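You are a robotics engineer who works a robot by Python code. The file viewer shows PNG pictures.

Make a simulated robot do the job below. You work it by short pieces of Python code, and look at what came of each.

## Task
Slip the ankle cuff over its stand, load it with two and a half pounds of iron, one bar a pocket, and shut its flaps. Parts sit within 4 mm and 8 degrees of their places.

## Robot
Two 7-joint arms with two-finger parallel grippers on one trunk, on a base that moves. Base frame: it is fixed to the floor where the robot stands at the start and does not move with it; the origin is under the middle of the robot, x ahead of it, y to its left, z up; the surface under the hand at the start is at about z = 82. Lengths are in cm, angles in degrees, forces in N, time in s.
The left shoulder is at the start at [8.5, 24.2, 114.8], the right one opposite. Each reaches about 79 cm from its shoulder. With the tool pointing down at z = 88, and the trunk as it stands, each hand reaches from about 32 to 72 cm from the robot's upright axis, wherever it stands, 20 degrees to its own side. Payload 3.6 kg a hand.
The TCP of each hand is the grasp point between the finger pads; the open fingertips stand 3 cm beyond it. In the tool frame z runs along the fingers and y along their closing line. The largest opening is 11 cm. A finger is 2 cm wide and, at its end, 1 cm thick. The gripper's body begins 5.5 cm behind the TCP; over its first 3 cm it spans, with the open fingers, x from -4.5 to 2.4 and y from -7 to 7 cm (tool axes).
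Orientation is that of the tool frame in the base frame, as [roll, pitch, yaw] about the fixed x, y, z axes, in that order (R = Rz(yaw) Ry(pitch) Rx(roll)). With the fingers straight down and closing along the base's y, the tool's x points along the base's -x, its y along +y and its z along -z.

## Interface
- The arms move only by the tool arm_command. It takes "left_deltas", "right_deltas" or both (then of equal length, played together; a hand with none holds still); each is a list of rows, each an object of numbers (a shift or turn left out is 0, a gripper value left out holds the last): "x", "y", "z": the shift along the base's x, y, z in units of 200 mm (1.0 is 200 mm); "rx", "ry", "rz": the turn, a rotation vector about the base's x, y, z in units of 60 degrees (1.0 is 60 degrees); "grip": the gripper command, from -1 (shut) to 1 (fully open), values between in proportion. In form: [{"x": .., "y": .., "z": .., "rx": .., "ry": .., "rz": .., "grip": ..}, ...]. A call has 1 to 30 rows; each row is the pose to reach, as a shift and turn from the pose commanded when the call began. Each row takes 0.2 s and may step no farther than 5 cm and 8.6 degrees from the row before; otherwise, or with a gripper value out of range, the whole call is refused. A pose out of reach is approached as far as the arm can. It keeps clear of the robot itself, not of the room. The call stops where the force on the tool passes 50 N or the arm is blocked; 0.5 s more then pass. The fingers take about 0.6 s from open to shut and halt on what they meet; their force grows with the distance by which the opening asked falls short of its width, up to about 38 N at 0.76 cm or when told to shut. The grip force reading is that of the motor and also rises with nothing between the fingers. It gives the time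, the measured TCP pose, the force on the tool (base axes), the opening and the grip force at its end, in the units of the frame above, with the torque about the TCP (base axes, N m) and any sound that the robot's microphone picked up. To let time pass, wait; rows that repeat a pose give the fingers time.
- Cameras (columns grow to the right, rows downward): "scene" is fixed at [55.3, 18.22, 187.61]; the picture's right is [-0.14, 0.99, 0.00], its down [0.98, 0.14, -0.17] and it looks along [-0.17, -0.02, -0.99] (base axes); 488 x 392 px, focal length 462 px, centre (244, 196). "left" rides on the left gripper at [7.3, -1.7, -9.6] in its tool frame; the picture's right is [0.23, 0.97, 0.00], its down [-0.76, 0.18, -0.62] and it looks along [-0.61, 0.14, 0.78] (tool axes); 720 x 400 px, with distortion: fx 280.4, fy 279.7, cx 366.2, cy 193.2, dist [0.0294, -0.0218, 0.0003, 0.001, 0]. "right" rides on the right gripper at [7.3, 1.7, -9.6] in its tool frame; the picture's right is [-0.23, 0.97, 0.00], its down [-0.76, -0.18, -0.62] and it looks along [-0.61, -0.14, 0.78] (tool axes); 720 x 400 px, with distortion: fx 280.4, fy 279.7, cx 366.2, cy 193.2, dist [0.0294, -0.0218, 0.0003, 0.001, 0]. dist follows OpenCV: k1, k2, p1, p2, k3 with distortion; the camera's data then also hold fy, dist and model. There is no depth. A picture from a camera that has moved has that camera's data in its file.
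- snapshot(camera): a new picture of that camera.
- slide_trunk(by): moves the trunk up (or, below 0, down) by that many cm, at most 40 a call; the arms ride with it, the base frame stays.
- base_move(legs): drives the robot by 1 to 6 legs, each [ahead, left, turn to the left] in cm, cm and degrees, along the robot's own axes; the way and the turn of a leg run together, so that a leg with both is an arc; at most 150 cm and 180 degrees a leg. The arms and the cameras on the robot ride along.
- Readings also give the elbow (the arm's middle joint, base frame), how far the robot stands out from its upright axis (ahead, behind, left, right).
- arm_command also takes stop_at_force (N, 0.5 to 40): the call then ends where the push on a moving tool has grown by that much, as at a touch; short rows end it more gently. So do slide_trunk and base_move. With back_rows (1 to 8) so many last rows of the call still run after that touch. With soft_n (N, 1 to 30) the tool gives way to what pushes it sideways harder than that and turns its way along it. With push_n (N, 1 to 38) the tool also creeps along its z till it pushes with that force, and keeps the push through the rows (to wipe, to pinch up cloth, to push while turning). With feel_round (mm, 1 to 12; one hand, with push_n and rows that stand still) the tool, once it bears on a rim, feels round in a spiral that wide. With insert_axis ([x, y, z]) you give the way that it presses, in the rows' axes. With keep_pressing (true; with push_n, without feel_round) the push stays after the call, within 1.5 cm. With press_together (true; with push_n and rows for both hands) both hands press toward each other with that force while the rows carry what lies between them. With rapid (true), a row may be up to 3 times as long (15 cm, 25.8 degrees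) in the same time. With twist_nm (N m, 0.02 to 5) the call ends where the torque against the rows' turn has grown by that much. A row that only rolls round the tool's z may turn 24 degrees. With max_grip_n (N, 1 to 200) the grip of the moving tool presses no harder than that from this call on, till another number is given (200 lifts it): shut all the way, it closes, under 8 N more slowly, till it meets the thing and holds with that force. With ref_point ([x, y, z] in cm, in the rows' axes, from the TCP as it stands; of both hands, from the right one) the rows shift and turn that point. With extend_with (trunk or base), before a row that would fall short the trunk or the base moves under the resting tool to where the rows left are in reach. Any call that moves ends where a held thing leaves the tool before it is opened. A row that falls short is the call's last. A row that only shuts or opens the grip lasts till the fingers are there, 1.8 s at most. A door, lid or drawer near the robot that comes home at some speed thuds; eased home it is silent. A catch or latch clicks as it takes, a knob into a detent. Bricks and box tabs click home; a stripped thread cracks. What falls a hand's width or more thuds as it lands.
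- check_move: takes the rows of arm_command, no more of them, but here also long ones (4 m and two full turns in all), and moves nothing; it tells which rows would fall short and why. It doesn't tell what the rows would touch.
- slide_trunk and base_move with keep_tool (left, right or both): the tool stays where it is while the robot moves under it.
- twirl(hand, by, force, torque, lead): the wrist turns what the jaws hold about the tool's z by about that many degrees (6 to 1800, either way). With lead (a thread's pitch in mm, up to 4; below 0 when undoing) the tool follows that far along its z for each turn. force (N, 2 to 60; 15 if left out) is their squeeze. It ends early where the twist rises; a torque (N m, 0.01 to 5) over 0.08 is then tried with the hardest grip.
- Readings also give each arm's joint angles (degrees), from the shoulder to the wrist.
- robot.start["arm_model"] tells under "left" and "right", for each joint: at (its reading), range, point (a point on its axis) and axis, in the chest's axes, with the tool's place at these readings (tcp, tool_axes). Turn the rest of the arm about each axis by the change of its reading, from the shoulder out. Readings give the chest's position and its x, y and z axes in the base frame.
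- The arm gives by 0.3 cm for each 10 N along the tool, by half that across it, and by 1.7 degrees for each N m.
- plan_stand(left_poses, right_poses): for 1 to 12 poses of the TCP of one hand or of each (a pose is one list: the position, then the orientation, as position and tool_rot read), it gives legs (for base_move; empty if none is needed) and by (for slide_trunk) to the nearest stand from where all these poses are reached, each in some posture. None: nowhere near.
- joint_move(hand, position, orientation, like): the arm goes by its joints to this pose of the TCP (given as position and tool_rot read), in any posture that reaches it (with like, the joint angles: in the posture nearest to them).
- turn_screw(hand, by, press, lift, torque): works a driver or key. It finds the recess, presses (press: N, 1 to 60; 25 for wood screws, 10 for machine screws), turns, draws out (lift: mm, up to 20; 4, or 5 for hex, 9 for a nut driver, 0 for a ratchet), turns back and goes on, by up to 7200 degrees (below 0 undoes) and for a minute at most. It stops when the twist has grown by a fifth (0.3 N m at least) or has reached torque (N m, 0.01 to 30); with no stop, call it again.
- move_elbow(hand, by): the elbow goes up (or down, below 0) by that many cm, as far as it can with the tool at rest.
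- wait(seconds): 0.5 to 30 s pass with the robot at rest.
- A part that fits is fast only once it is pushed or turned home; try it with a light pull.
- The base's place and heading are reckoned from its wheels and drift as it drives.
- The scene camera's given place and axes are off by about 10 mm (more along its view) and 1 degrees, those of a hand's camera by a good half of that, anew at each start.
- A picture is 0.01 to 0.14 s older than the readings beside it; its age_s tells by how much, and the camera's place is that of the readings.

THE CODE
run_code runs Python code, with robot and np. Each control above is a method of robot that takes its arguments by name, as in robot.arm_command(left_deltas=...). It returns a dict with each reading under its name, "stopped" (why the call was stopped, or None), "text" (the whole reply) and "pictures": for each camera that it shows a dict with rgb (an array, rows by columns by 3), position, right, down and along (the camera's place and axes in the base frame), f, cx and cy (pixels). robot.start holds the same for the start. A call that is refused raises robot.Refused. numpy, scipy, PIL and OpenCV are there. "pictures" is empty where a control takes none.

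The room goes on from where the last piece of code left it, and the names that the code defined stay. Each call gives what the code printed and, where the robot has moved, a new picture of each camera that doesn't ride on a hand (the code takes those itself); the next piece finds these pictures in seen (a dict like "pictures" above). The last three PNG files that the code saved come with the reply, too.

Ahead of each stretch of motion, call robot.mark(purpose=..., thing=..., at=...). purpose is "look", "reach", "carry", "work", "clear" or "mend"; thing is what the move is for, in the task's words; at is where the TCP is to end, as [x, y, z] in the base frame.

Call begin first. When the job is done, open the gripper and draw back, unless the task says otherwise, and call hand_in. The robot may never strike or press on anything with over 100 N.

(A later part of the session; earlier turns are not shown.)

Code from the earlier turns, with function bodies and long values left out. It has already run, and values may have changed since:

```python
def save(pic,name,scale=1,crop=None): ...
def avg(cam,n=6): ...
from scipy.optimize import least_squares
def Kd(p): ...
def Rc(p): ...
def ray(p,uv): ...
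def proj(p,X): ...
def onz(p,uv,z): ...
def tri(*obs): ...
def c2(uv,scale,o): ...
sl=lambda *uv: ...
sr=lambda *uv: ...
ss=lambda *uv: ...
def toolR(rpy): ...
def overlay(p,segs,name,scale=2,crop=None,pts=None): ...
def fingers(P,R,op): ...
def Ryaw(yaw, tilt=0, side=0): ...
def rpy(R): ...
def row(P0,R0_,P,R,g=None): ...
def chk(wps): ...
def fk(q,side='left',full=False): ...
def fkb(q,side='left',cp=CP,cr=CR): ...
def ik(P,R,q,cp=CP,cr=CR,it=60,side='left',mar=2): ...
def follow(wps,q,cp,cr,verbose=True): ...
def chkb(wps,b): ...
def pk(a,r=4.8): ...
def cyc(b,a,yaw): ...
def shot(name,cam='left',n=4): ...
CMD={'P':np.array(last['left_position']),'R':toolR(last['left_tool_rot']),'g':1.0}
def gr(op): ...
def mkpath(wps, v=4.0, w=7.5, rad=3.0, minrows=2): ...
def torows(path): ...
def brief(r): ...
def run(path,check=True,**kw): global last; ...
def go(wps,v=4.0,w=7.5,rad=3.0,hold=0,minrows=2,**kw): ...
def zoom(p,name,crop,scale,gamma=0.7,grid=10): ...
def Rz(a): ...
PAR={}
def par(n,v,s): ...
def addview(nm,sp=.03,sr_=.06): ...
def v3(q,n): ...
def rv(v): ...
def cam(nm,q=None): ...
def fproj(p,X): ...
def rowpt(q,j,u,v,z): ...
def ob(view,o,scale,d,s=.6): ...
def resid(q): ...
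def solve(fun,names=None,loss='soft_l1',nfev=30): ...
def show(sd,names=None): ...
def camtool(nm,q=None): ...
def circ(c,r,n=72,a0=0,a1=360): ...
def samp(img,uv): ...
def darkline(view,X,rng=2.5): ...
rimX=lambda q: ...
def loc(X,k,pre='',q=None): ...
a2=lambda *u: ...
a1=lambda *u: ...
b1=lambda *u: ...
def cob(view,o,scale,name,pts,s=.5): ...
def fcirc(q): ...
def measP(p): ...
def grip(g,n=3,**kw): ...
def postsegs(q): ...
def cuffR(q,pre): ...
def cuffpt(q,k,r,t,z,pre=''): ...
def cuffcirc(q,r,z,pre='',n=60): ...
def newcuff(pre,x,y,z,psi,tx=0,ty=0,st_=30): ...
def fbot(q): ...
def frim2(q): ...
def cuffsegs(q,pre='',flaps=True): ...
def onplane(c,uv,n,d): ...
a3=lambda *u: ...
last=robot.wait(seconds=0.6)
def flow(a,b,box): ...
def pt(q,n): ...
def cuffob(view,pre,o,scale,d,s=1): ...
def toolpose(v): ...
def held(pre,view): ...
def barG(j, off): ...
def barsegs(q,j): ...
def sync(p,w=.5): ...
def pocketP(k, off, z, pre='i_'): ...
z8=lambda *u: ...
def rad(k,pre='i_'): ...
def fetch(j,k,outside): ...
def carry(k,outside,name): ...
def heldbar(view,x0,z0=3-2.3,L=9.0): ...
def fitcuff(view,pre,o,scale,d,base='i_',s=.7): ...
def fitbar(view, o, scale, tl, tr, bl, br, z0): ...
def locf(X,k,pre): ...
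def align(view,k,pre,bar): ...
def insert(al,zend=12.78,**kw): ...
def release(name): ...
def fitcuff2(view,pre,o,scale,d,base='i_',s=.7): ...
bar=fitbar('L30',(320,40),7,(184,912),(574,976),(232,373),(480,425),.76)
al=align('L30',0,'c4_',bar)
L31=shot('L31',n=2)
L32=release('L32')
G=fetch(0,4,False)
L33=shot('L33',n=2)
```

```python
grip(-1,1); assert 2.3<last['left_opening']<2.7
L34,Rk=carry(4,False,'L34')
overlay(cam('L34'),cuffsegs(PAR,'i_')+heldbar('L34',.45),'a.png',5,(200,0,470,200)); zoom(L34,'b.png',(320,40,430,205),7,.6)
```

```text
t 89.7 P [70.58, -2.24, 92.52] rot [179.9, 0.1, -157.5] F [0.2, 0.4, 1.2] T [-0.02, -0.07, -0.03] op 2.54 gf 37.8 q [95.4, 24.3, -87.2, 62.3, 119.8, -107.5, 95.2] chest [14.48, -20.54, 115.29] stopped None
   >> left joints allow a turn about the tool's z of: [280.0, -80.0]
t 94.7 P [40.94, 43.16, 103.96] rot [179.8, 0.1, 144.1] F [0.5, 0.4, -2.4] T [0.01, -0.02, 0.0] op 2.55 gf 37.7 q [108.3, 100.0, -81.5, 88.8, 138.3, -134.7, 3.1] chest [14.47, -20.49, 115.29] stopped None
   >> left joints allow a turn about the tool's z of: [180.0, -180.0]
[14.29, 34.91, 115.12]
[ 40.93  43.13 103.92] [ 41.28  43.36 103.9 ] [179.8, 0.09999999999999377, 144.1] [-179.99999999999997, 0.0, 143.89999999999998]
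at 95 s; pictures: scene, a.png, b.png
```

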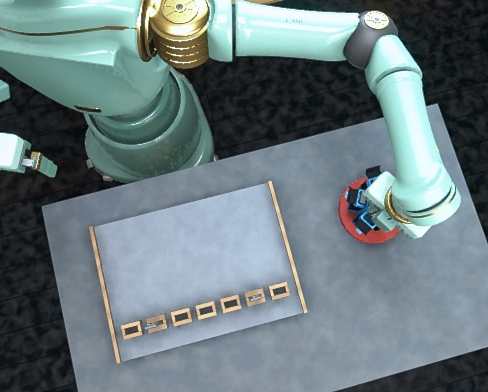

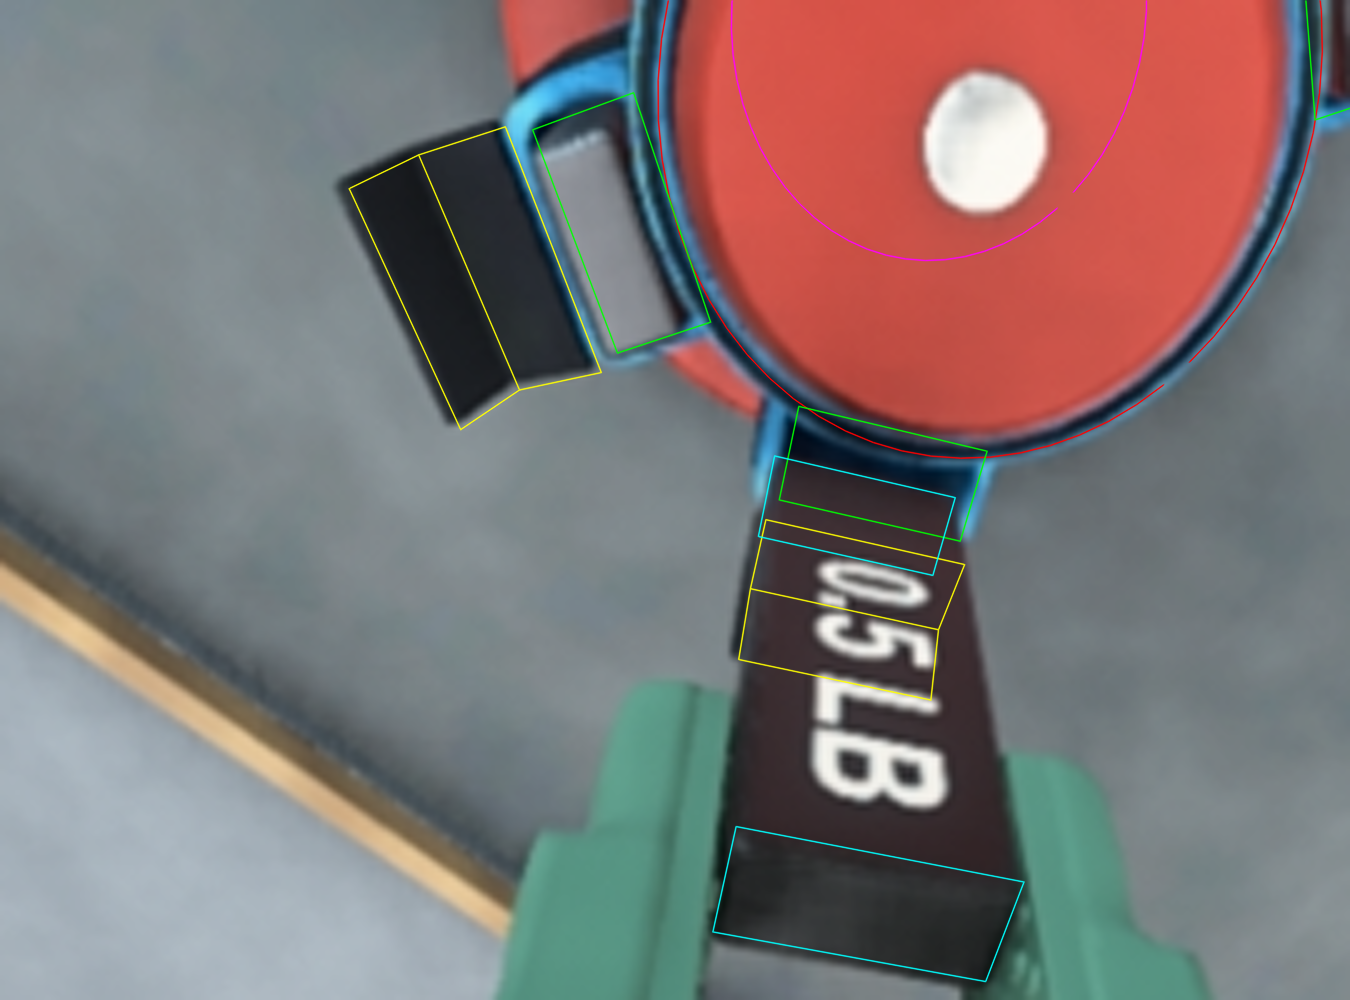

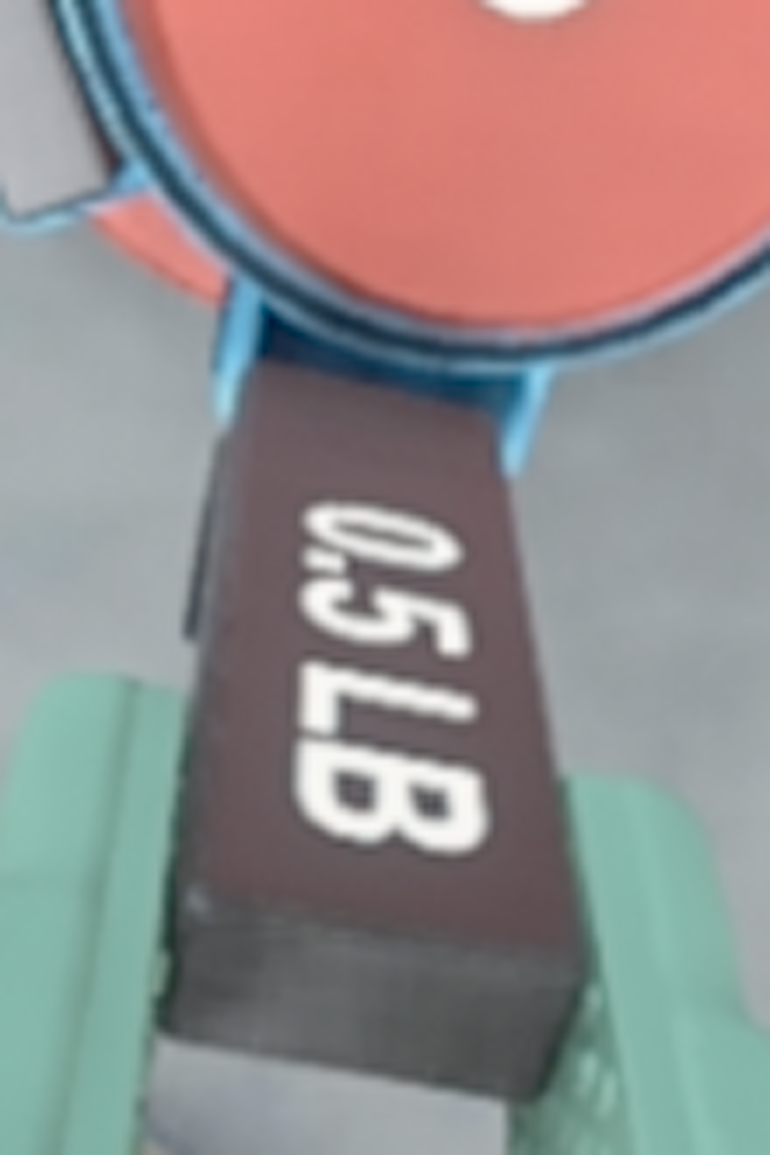

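```python
fitcuff2('L34','c5',(200,0),5,{'k3T-':(338,182),'k3B-':(412,146),'k3H-':(498,120),'k3T+':(449,424),'k3B+':(511,381),'k3H+':(593,366),'k4T-':(730,657),'k4H-':(757,514)})
bar=fitbar('L34',(320,40),7,(187,897),(585,962),(253,357),(498,412),.73)
RP=4.84; al=align('L34',4,'c5_',bar); RP=4.82
assert np.linalg.norm(al[0])<.6
r=insert(al)
L35=shot('L35',n=2); addview('L35',.08,.1); print(measP(L35))
overlay(cam('L35'),cuffsegs(PAR,'c5_'),'a.png',4,(200,30,560,290))
```

```text
rms 0.4
c5_cx 36.95±0.09; c5_cy 46.43±0.09; c5_cz 82.81±0.09; c5_psi 23.54±0.41; c5_tx 0.13±0.57; c5_ty -0.00±0.60
{}
rms 0.24
rms 0.25
63
c5_cx 36.96±0.08; c5_cy 46.43±0.06; c5_cz 82.76±0.05; c5_psi 23.94±0.19; c5_tx 0.30±0.37; c5_ty -0.32±0.51
bar [ 0.37 -0.01  0.65 -0.26  0.65 -0.41  1.21] [ 0.65 -1.28 -0.24  0.89 -0.69  0.17  0.03  0.37]
top [ 4.82 -0.25 20.46] bottom [ 4.72 -0.27 11.46] tcp [ 5.19 -0.23 21.11]
turn [-0.29 -0.61 -0.49]
shift [0.15 0.19 0.01]
t 96.4 P [41.34, 43.42, 101.79] rot [179.8, 0.8, 143.7] F [-0.4, -0.2, -1.6] T [0.0, 0.01, -0.03] op 2.55 gf 37.9 q [107.7, 100.3, -84.9, 88.0, 133.8, -127.0, -3.2] chest [14.46, -20.52, 115.29] stopped stopped in row 4 (left hand): the force on the tool changed by as much as was asked; the commanded pose now lies on the row's line, as far along as the tool got
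   >> left joints allow a turn about the tool's z of: [170.0, -180.0]
   >> stopped in row 4 (left hand): the force on the tool changed by as much as was asked; the commanded pose now lies on the row's line, as far along as the tool got
wanted end [41.48 43.6  95.57]
[ 41.36  43.44 101.79]
at 96 s; pictures: scene, a.png
```

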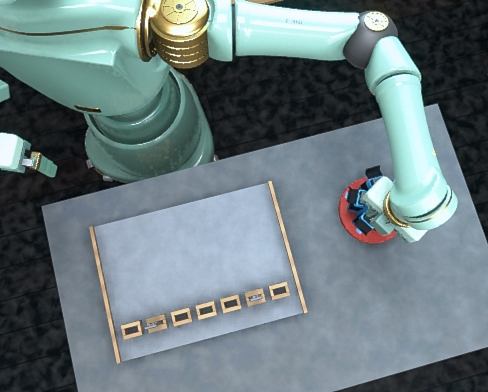

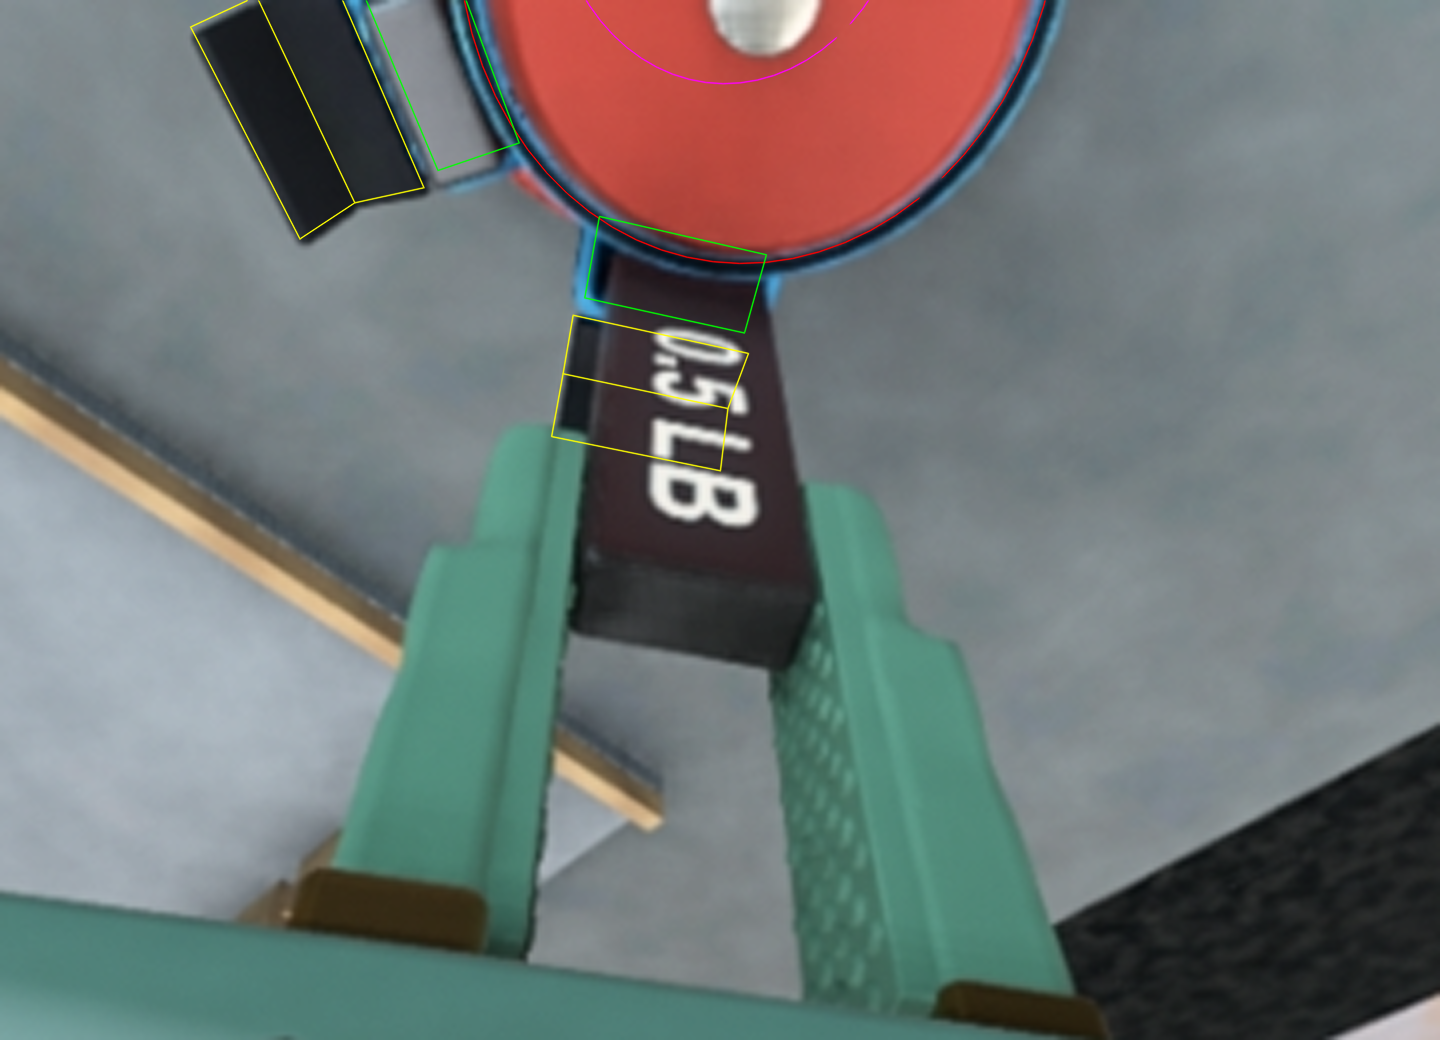

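```python
L35=shot('L35',n=4)
print([flow(L34,L35,bx) for bx in [(362,120,392,160)]])
fitcuff2('L35','c6',(200,30),4,{'k3T-':(190,27),'k3T+':(303,244),'k3B+':(356,206),'k3H+':(427,191),'k4T-':(556,440),'k4H-':(576,319)},base='c5_')
al=align('L35',4,'c6_',bar)
overlay(cam('L35'),cuffsegs(PAR,'c6_')+heldbar('L35',bar[0][0],bar[0][2]),'a.png',7,(290,20,450,200))
```

```text
[(array([-0.05, -0.02]), 1.0)]
rms 0.4
c6_cx 36.99±0.09; c6_cy 46.43±0.09; c6_cz 82.88±0.09; c6_psi 24.05±0.49; c6_tx -0.07±0.57; c6_ty -0.36±0.62
{}
rms 0.28
rms 0.27
64
c6_cx 37.00±0.08; c6_cy 46.43±0.06; c6_cz 82.82±0.04; c6_psi 23.94±0.19; c6_tx 0.19±0.36; c6_ty -0.24±0.51
top [ 4.95  0.2  18.3 ] bottom [4.96 0.2  9.3 ] tcp [ 5.31  0.22 18.96]
turn [ 0.02  0.02 -0.05]
shift [-0.23 -0.09 -0.  ]
at 96 s; pictures: a.png
```

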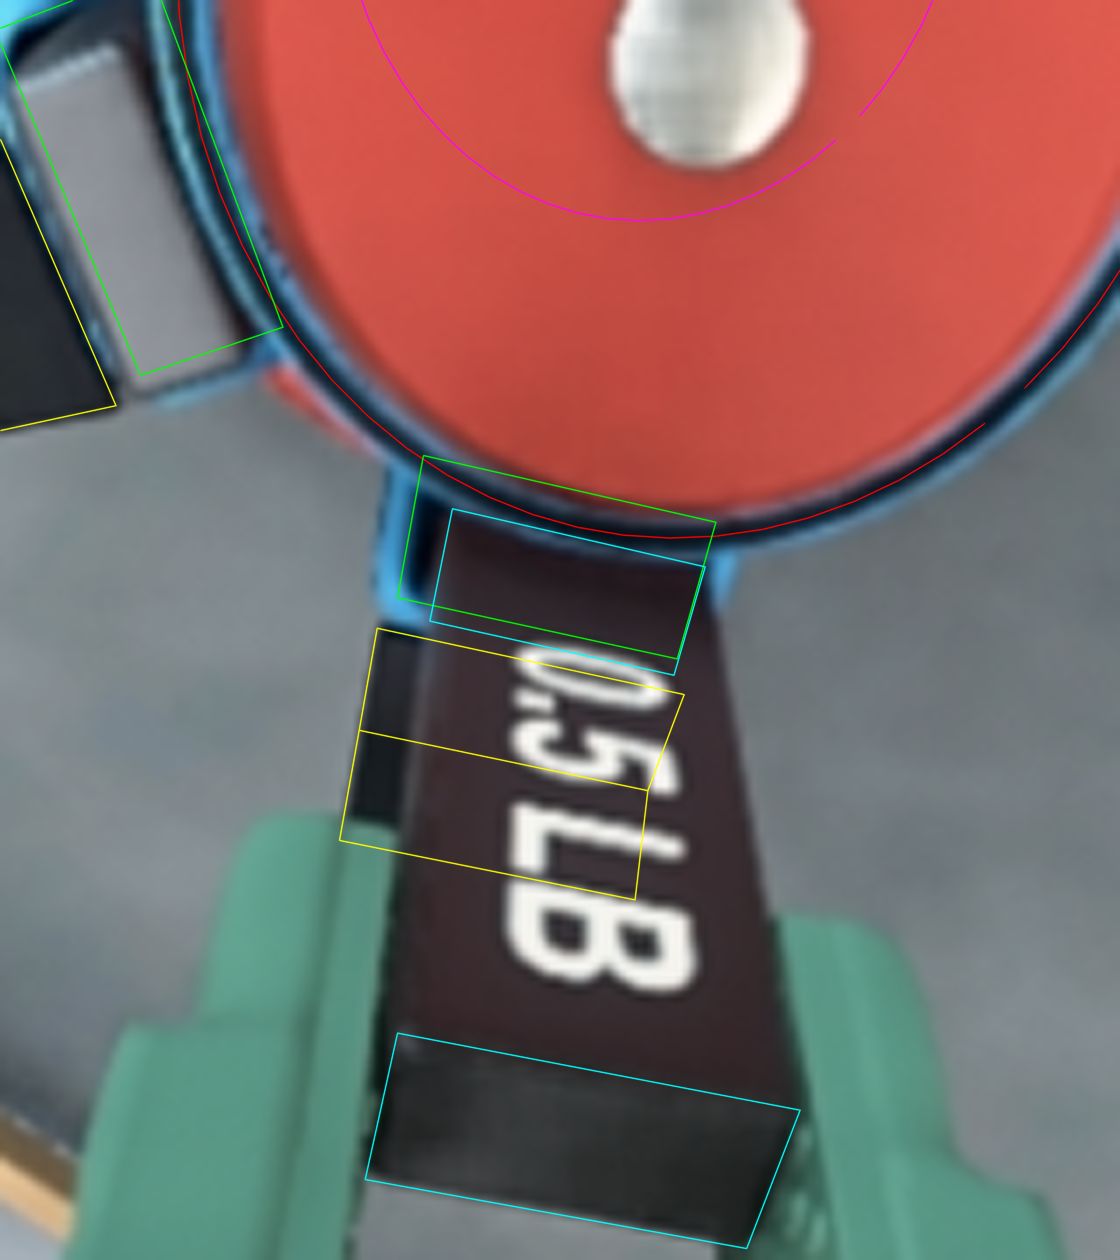

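```python
robot.mark(purpose='mend',thing='0.5 LB iron bar',at=pocketP(4,.4,95.6).tolist())
P=CMD['P'].copy()
run([np.r_[P+al[0]*.4+[0,0,.3],0,0,0,-1],np.r_[P+al[0]+[0,0,.3],0,0,0,-1]])
L36=shot('L36'); addview('L36',.08,.1); print(measP(L36)-measP(L35))
for k in ('cx','cy','cz','psi','tx','ty'): pass
overlay(cam('L36'),cuffsegs(PAR,'c6_')+heldbar('L36',bar[0][0],bar[0][2]),'a.png',6,(230,10,450,190))
al=align('L36',4,'c6_',bar)
```

```text
t 97.3 P [41.01, 43.45, 102.01] rot [179.9, 0.8, 143.7] F [0.2, -0.7, -2.6] T [0.01, -0.01, 0.01] op 2.55 gf 38.0 q [107.6, 100.8, -84.3, 88.5, 134.3, -127.7, -2.7] chest [14.47, -20.49, 115.29] stopped None
   >> left joints allow a turn about the tool's z of: [190.0, -180.0]
[-0.32  0.    0.22]
top [ 4.7   0.02 18.52] bottom [4.69 0.02 9.52] tcp [ 5.05  0.04 19.17]
turn [-0.03 -0.03 -0.1 ]
shift [ 0.09 -0.09  0.  ]
at 97 s; pictures: scene, a.png
```

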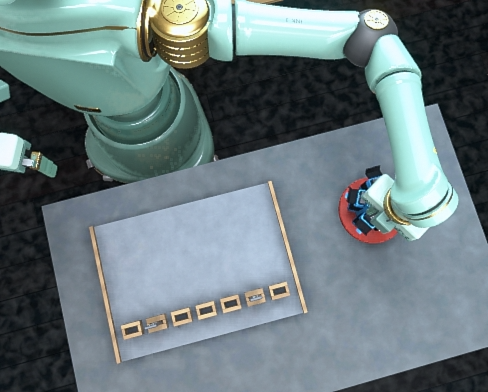

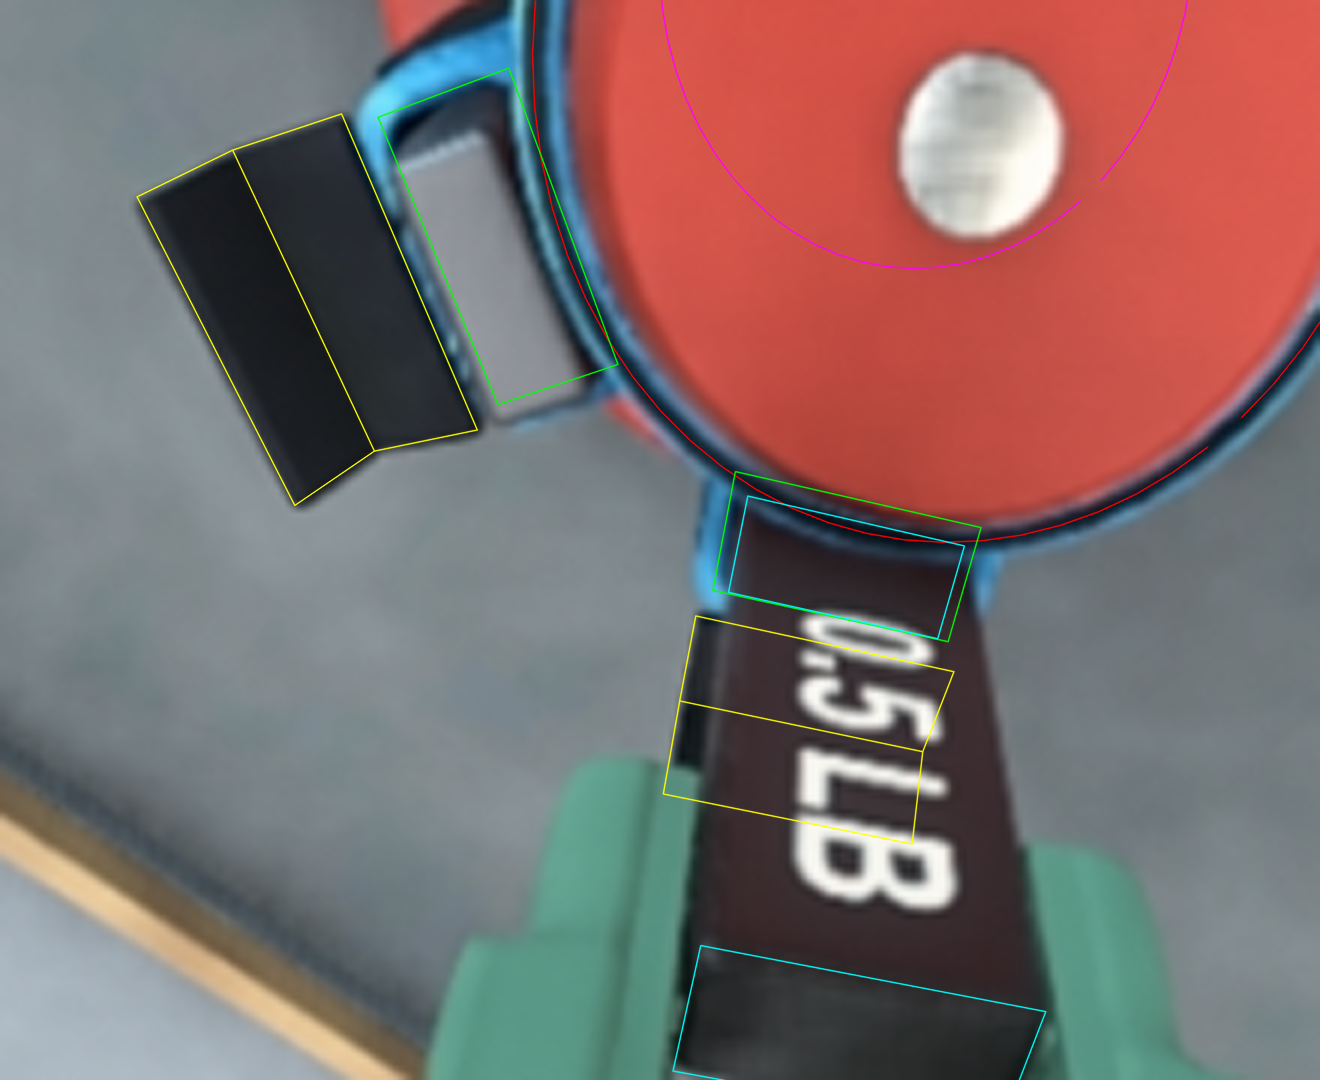

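```python
robot.mark(purpose='carry',thing='0.5 LB iron bar',at=pocketP(4,.35,95.6).tolist())
P=CMD['P'].copy(); D=al[3]-12.8; ax=al[2]
r=run([np.r_[P+al[0]*.7-ax*d,0,0,0,-1] for d in np.r_[.25,.8,np.linspace(1.7,D,6)]],stop_at_force=5)
L37=shot('L37',n=2); addview('L37',.08,.1); print(measP(L37))
overlay(cam('L37'),cuffsegs(PAR,'c6_'),'a.png',4,(200,30,560,290))
```

```text
t 100.3 P [41.16, 43.46, 95.71] rot [-179.9, 0.8, 143.5] F [-1.1, -0.6, -1.6] T [-0.06, 0.06, 0.05] op 2.55 gf 38.6 q [104.6, 101.6, -93.3, 89.1, 125.2, -109.9, -12.9] chest [14.46, -20.51, 115.29] stopped None
   >> left joints allow a turn about the tool's z of: [160.0, -190.0]
[41.22 43.44 95.73]
at 100 s; pictures: scene, a.png
```

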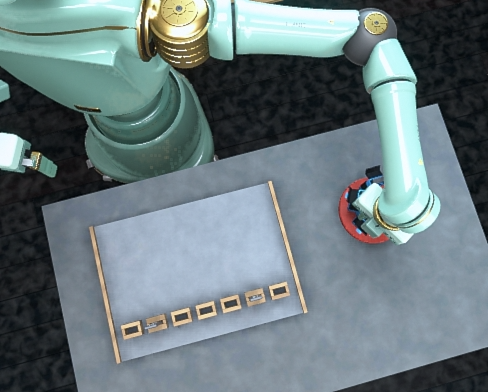

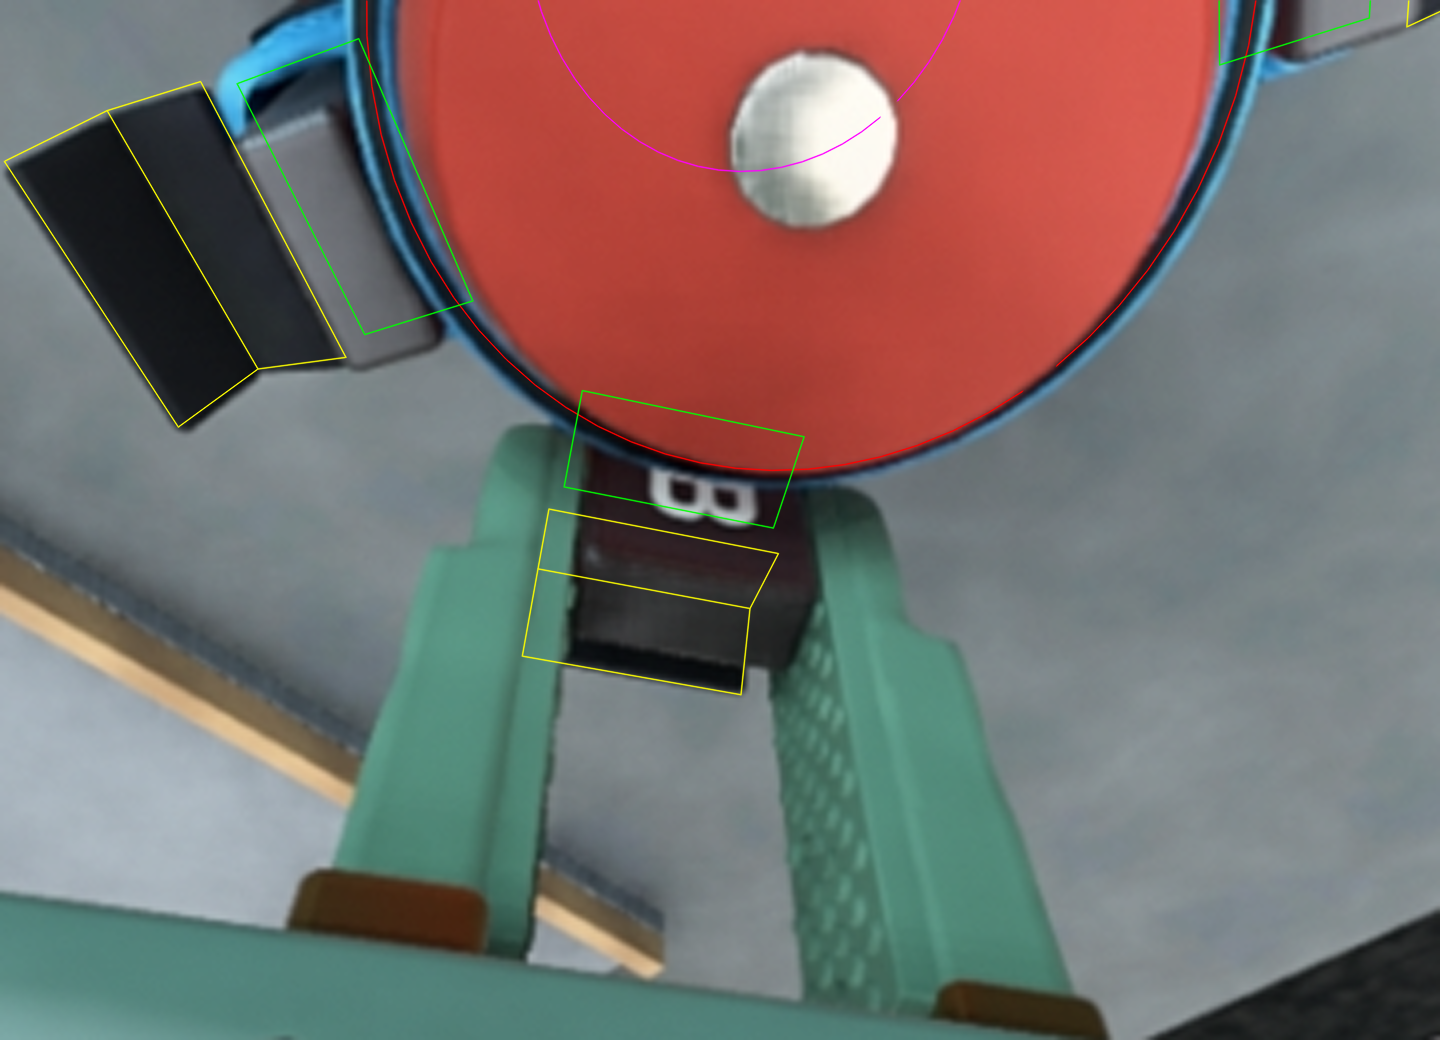

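```python
robot.mark(purpose='clear',thing='0.5 LB iron bar',at=CMD['P'].tolist())
grip(gr(4.1),1); L38=shot('L38',n=2); addview('L38',.08,.1)
CMD['P']=(measP(L38)+measP(L37))/2; CMD['R']=L38['R']
newcuff('f',37.02,46.45,82.82,23.95,0,0)
def FP(k,r,z,t=0): return cuffpt(PAR,k,r,t,z,'f_')
def FR(k,outside): return Ryaw(PAR['f_psi']+60*(k+1)-(180 if outside else 0))
R4=FR(4,False); G=FP(4,7.85,11.3)
robot.mark(purpose='reach',thing='flap',at=G.tolist())
go([(FP(4,5.4,13.2),R4),(FP(4,7.85,13.2),R4),(G,R4)],v=1.3,rad=[.3,.9])
L39=shot('L39'); addview('L39',.08,.1); print(measP(L39),G)
zoom(L38,'c.png',(320,120,430,230),6,.5); overlay(cam('L39'),cuffsegs(PAR,'f_'),'a.png',5,(230,0,520,240))
```

```text
t 100.9 P [41.27, 43.51, 95.71] rot [-179.9, 0.7, 143.6] F [0.7, 0.2, 0.3] T [-0.01, -0.01, 0.0] op 4.05 gf 0.1 q [104.5, 101.4, -93.4, 88.8, 125.2, -109.8, -13.1] chest [14.46, -20.51, 115.29] stopped None
   >> left joints allow a turn about the tool's z of: [160.0, -190.0]
t 102.2 P [43.44, 41.81, 94.33] rot [179.9, -0.3, 143.8] F [-0.3, -0.4, -0.2] T [0.0, 0.0, -0.02] op 4.05 gf 0.0 q [102.1, 98.1, -94.4, 89.9, 123.0, -105.9, -10.5] chest [14.47, -20.51, 115.29] stopped None
   >> left joints allow a turn about the tool's z of: [160.0, -180.0]
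[43.45 41.82 94.25] [43.37 41.83 94.12]
at 102 s; pictures: scene, c.png, a.png
```

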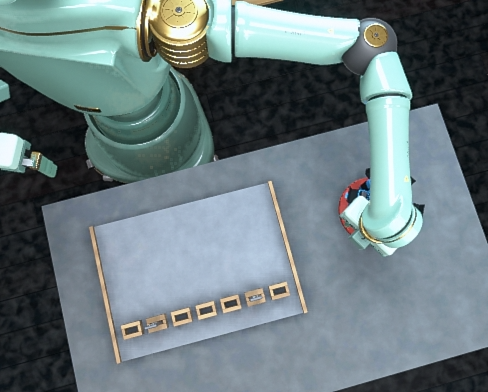

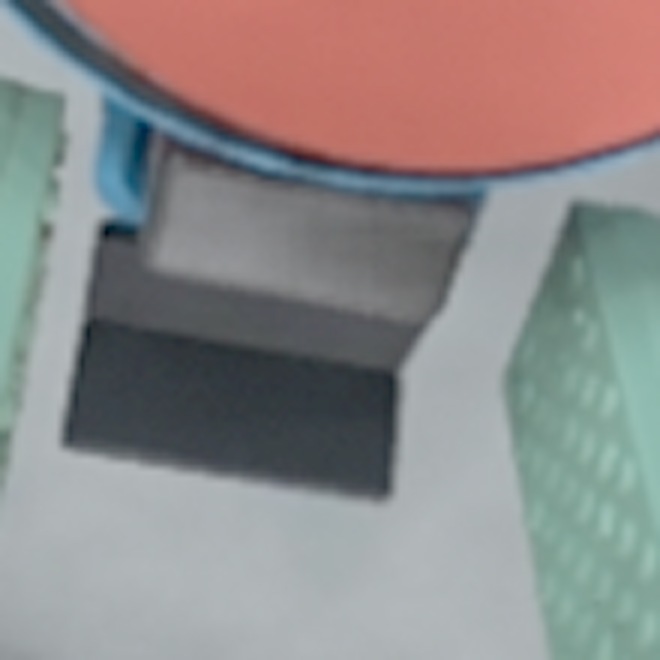

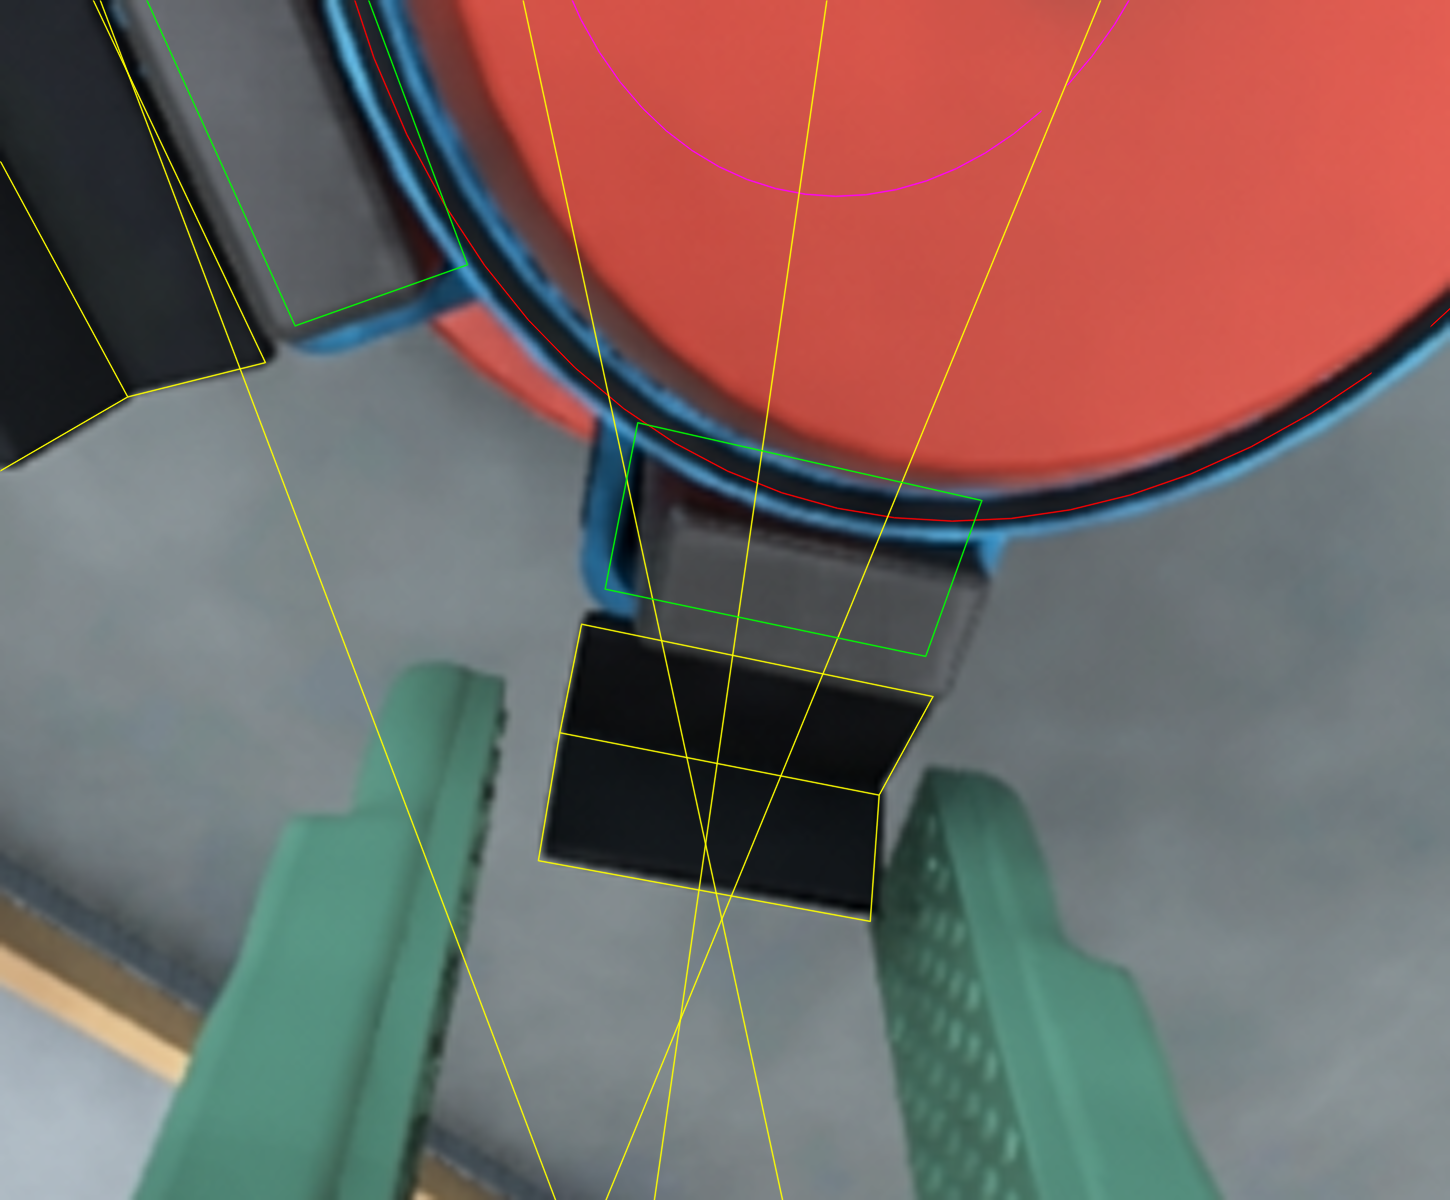

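```python
def arc(k,angs,P0,a0=0):
    er,et=rad(k,'f_'); rho=1.79
    f=lambda a: rho*(np.cos(np.radians(a))*er+np.sin(np.radians(a))*np.array([0,0,1.]))
    return [np.r_[P0+f(a)-f(a0),0,0,0,-1] for a in angs]
robot.mark(purpose='work',thing='flap',at=FP(4,5.25,12.95).tolist())
grip(-1,1,max_grip_n=4)
r=run(arc(4,[8,20,33,46,60],CMD['P'].copy()),stop_at_force=12)
L40=shot('L40',n=3); addview('L40',.08,.1); print(locf(measP(L40),4,'f_'))
def flapsegs(k,th,pre='f_'):
    h=np.array([5.77,9.21]); c,s=np.cos(np.radians(th)),np.sin(np.radians(th)); M_=np.array([[c,-s],[s,c]])
    f=lambda r,z,t:(lambda v:cuffpt(PAR,k,v[0],t,v[1],pre))(h+M_@(np.array([r,z])-h))
    prof=[(5.81,9.30),(7.17,8.76),(7.75,9.92),(7.96,9.82),(7.26,8.52),(5.73,9.12)]
    sg=[[f(*p,t) for p in prof] for t in(1.56,-1.56)]+[[f(*p,1.56),f(*p,-1.56)] for p in prof[2:5]]
    sg.append(([f(7.26,8.52,.6),f(8.08,8.11,.6),f(8.08,8.11,-.6),f(7.26,8.52,-.6)],(255,0,255))); return sg
overlay(cam('L40'),flapsegs(4,60),'a.png',7,(290,80,470,240)); zoom(L40,'b.png',(290,80,470,240),6,.55)
```

```text
t 103.2 P [43.43, 41.83, 94.28] rot [179.5, 0.0, 143.6] F [-1.1, 1.7, -0.5] T [0.06, -0.03, 0.01] op 3.19 gf 4.0 q [102.1, 98.3, -94.5, 90.2, 122.6, -105.2, -10.8] chest [14.54, -20.52, 115.19] stopped None
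   >> left joints allow a turn about the tool's z of: [160.0, -180.0]
t 104.6 P [42.85, 42.09, 95.62] rot [179.7, 0.4, 143.7] F [2.3, -3.2, -2.8] T [-0.11, -0.14, 0.09] op 3.19 gf 4.3 q [102.5, 99.5, -92.1, 90.2, 124.6, -108.7, -10.3] chest [14.59, -20.56, 115.19] stopped None
   >> left joints allow a turn about the tool's z of: [160.0, -180.0]
[ 7.28 -0.07 12.83]
at 105 s; pictures: scene, a.png, b.png
```

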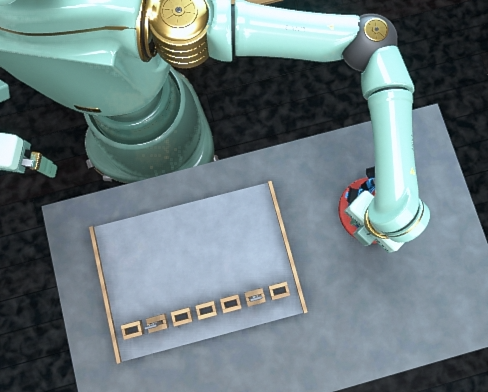

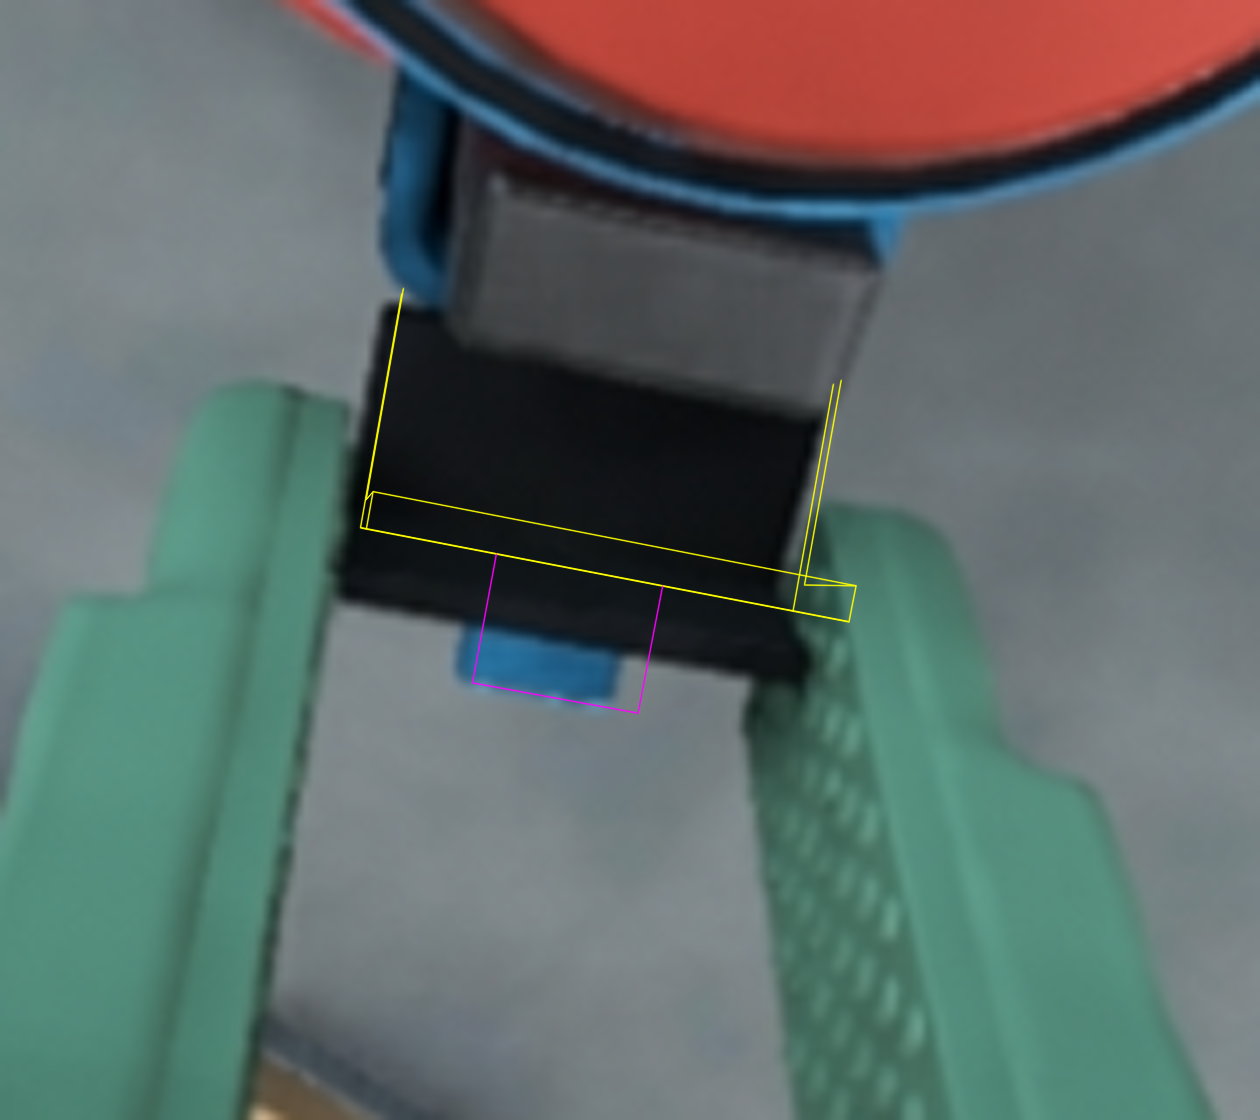

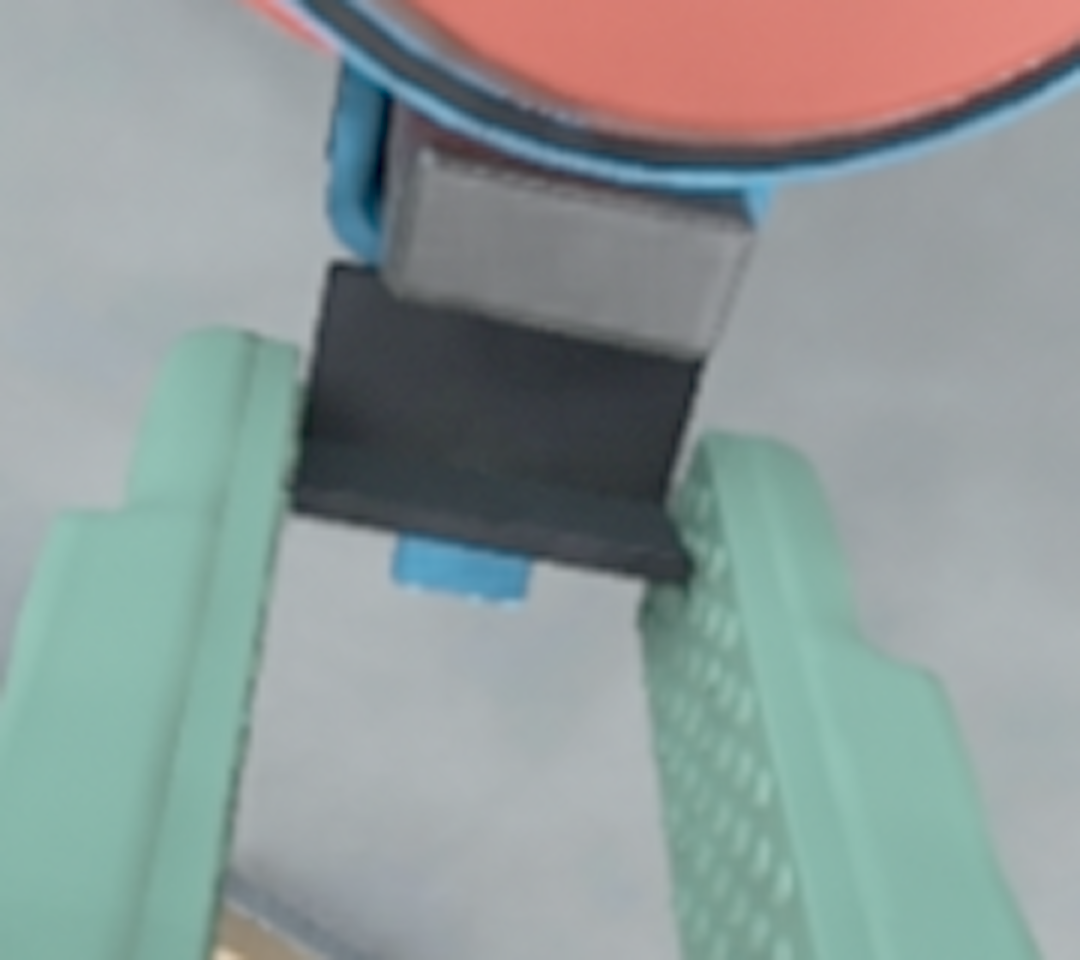

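```python
def flappt(k,th,r,z,t,h=(5.77,9.21),pre='f_'):
    h=np.array(h); c,s=np.cos(np.radians(th)),np.sin(np.radians(th)); v=h+np.array([[c,-s],[s,c]])@(np.array([r,z])-h); return cuffpt(PAR,k,v[0],t,v[1],pre)
def flapang(view,k,obs,o,scale,th0=50):
    c=cam(view); uv=np.array([c2(u,scale,o) for _,u in obs]); er,et=rad(k,'f_')
    def f(x): return np.r_[(fproj(c,np.array([flappt(k,x[0]*m[3],*m[:3])+x[1]*er+x[2]*et+[0,0,x[3]] for m,_ in obs]))-uv).ravel(),x[1:]/.15]
    r=least_squares(f,[th0,0,0,0]); print('angle, dr, dt, dz',r.x,r.fun); return r.x
flapang('L40',4,[((7.96,9.82,-1.56,1),(340,597)),((7.96,9.82,1.56,1),(803,685)),((8.08,8.11,-.6,1),(455,680)),((8.08,8.11,.6,1),(615,702)),((5.81,9.3,-1.56,1),(385,302)),((7.17,8.76,1.56,1),(778,582))],(290,80),7)
```

```text
angle, dr, dt, dz [43.39  0.05 -0.07  0.06] [-0.03 -0.16  0.   -0.33 -0.1  -0.98 -0.39  0.02  0.66 -0.25 -0.    1.59  0.33 -0.49  0.41]
at 105 s; pictures: none, as the robot has not moved
```

```python
def lpath(k,pts,r0,z0,g=-1):
    er,et=rad(k,'f_'); P=CMD['P'].copy(); return [np.r_[P+(r-r0)*er+[0,0,z-z0],0,0,0,g] for r,z in pts]
r=run(lpath(4,[(6.6,13.05),(6.15,13.12),(5.7,13.08),(5.3,12.97),(5.0,12.88),(5.0,12.88)],6.95,12.85),stop_at_force=14)
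L41=shot('L41',n=3); addview('L41',.08,.1); print(locf(measP(L41),4,'f_'))
overlay(cam('L41'),flapsegs(4,115),'a.png',7,(290,80,470,240)); zoom(L41,'b.png',(290,80,470,240),6,.55)
```

```text
t 106.0 P [41.2, 43.28, 96.1] rot [179.6, 0.5, 143.6] F [3.1, -2.4, 3.3] T [-0.13, -0.15, -0.01] op 3.21 gf 4.1 q [102.5, 102.1, -90.4, 90.1, 125.7, -110.5, -12.1] chest [14.64, -20.63, 114.8] stopped None
   >> left joints allow a turn about the tool's z of: [160.0, -190.0]
[ 5.29 -0.14 13.25]
at 106 s; pictures: scene, a.png, b.png
```

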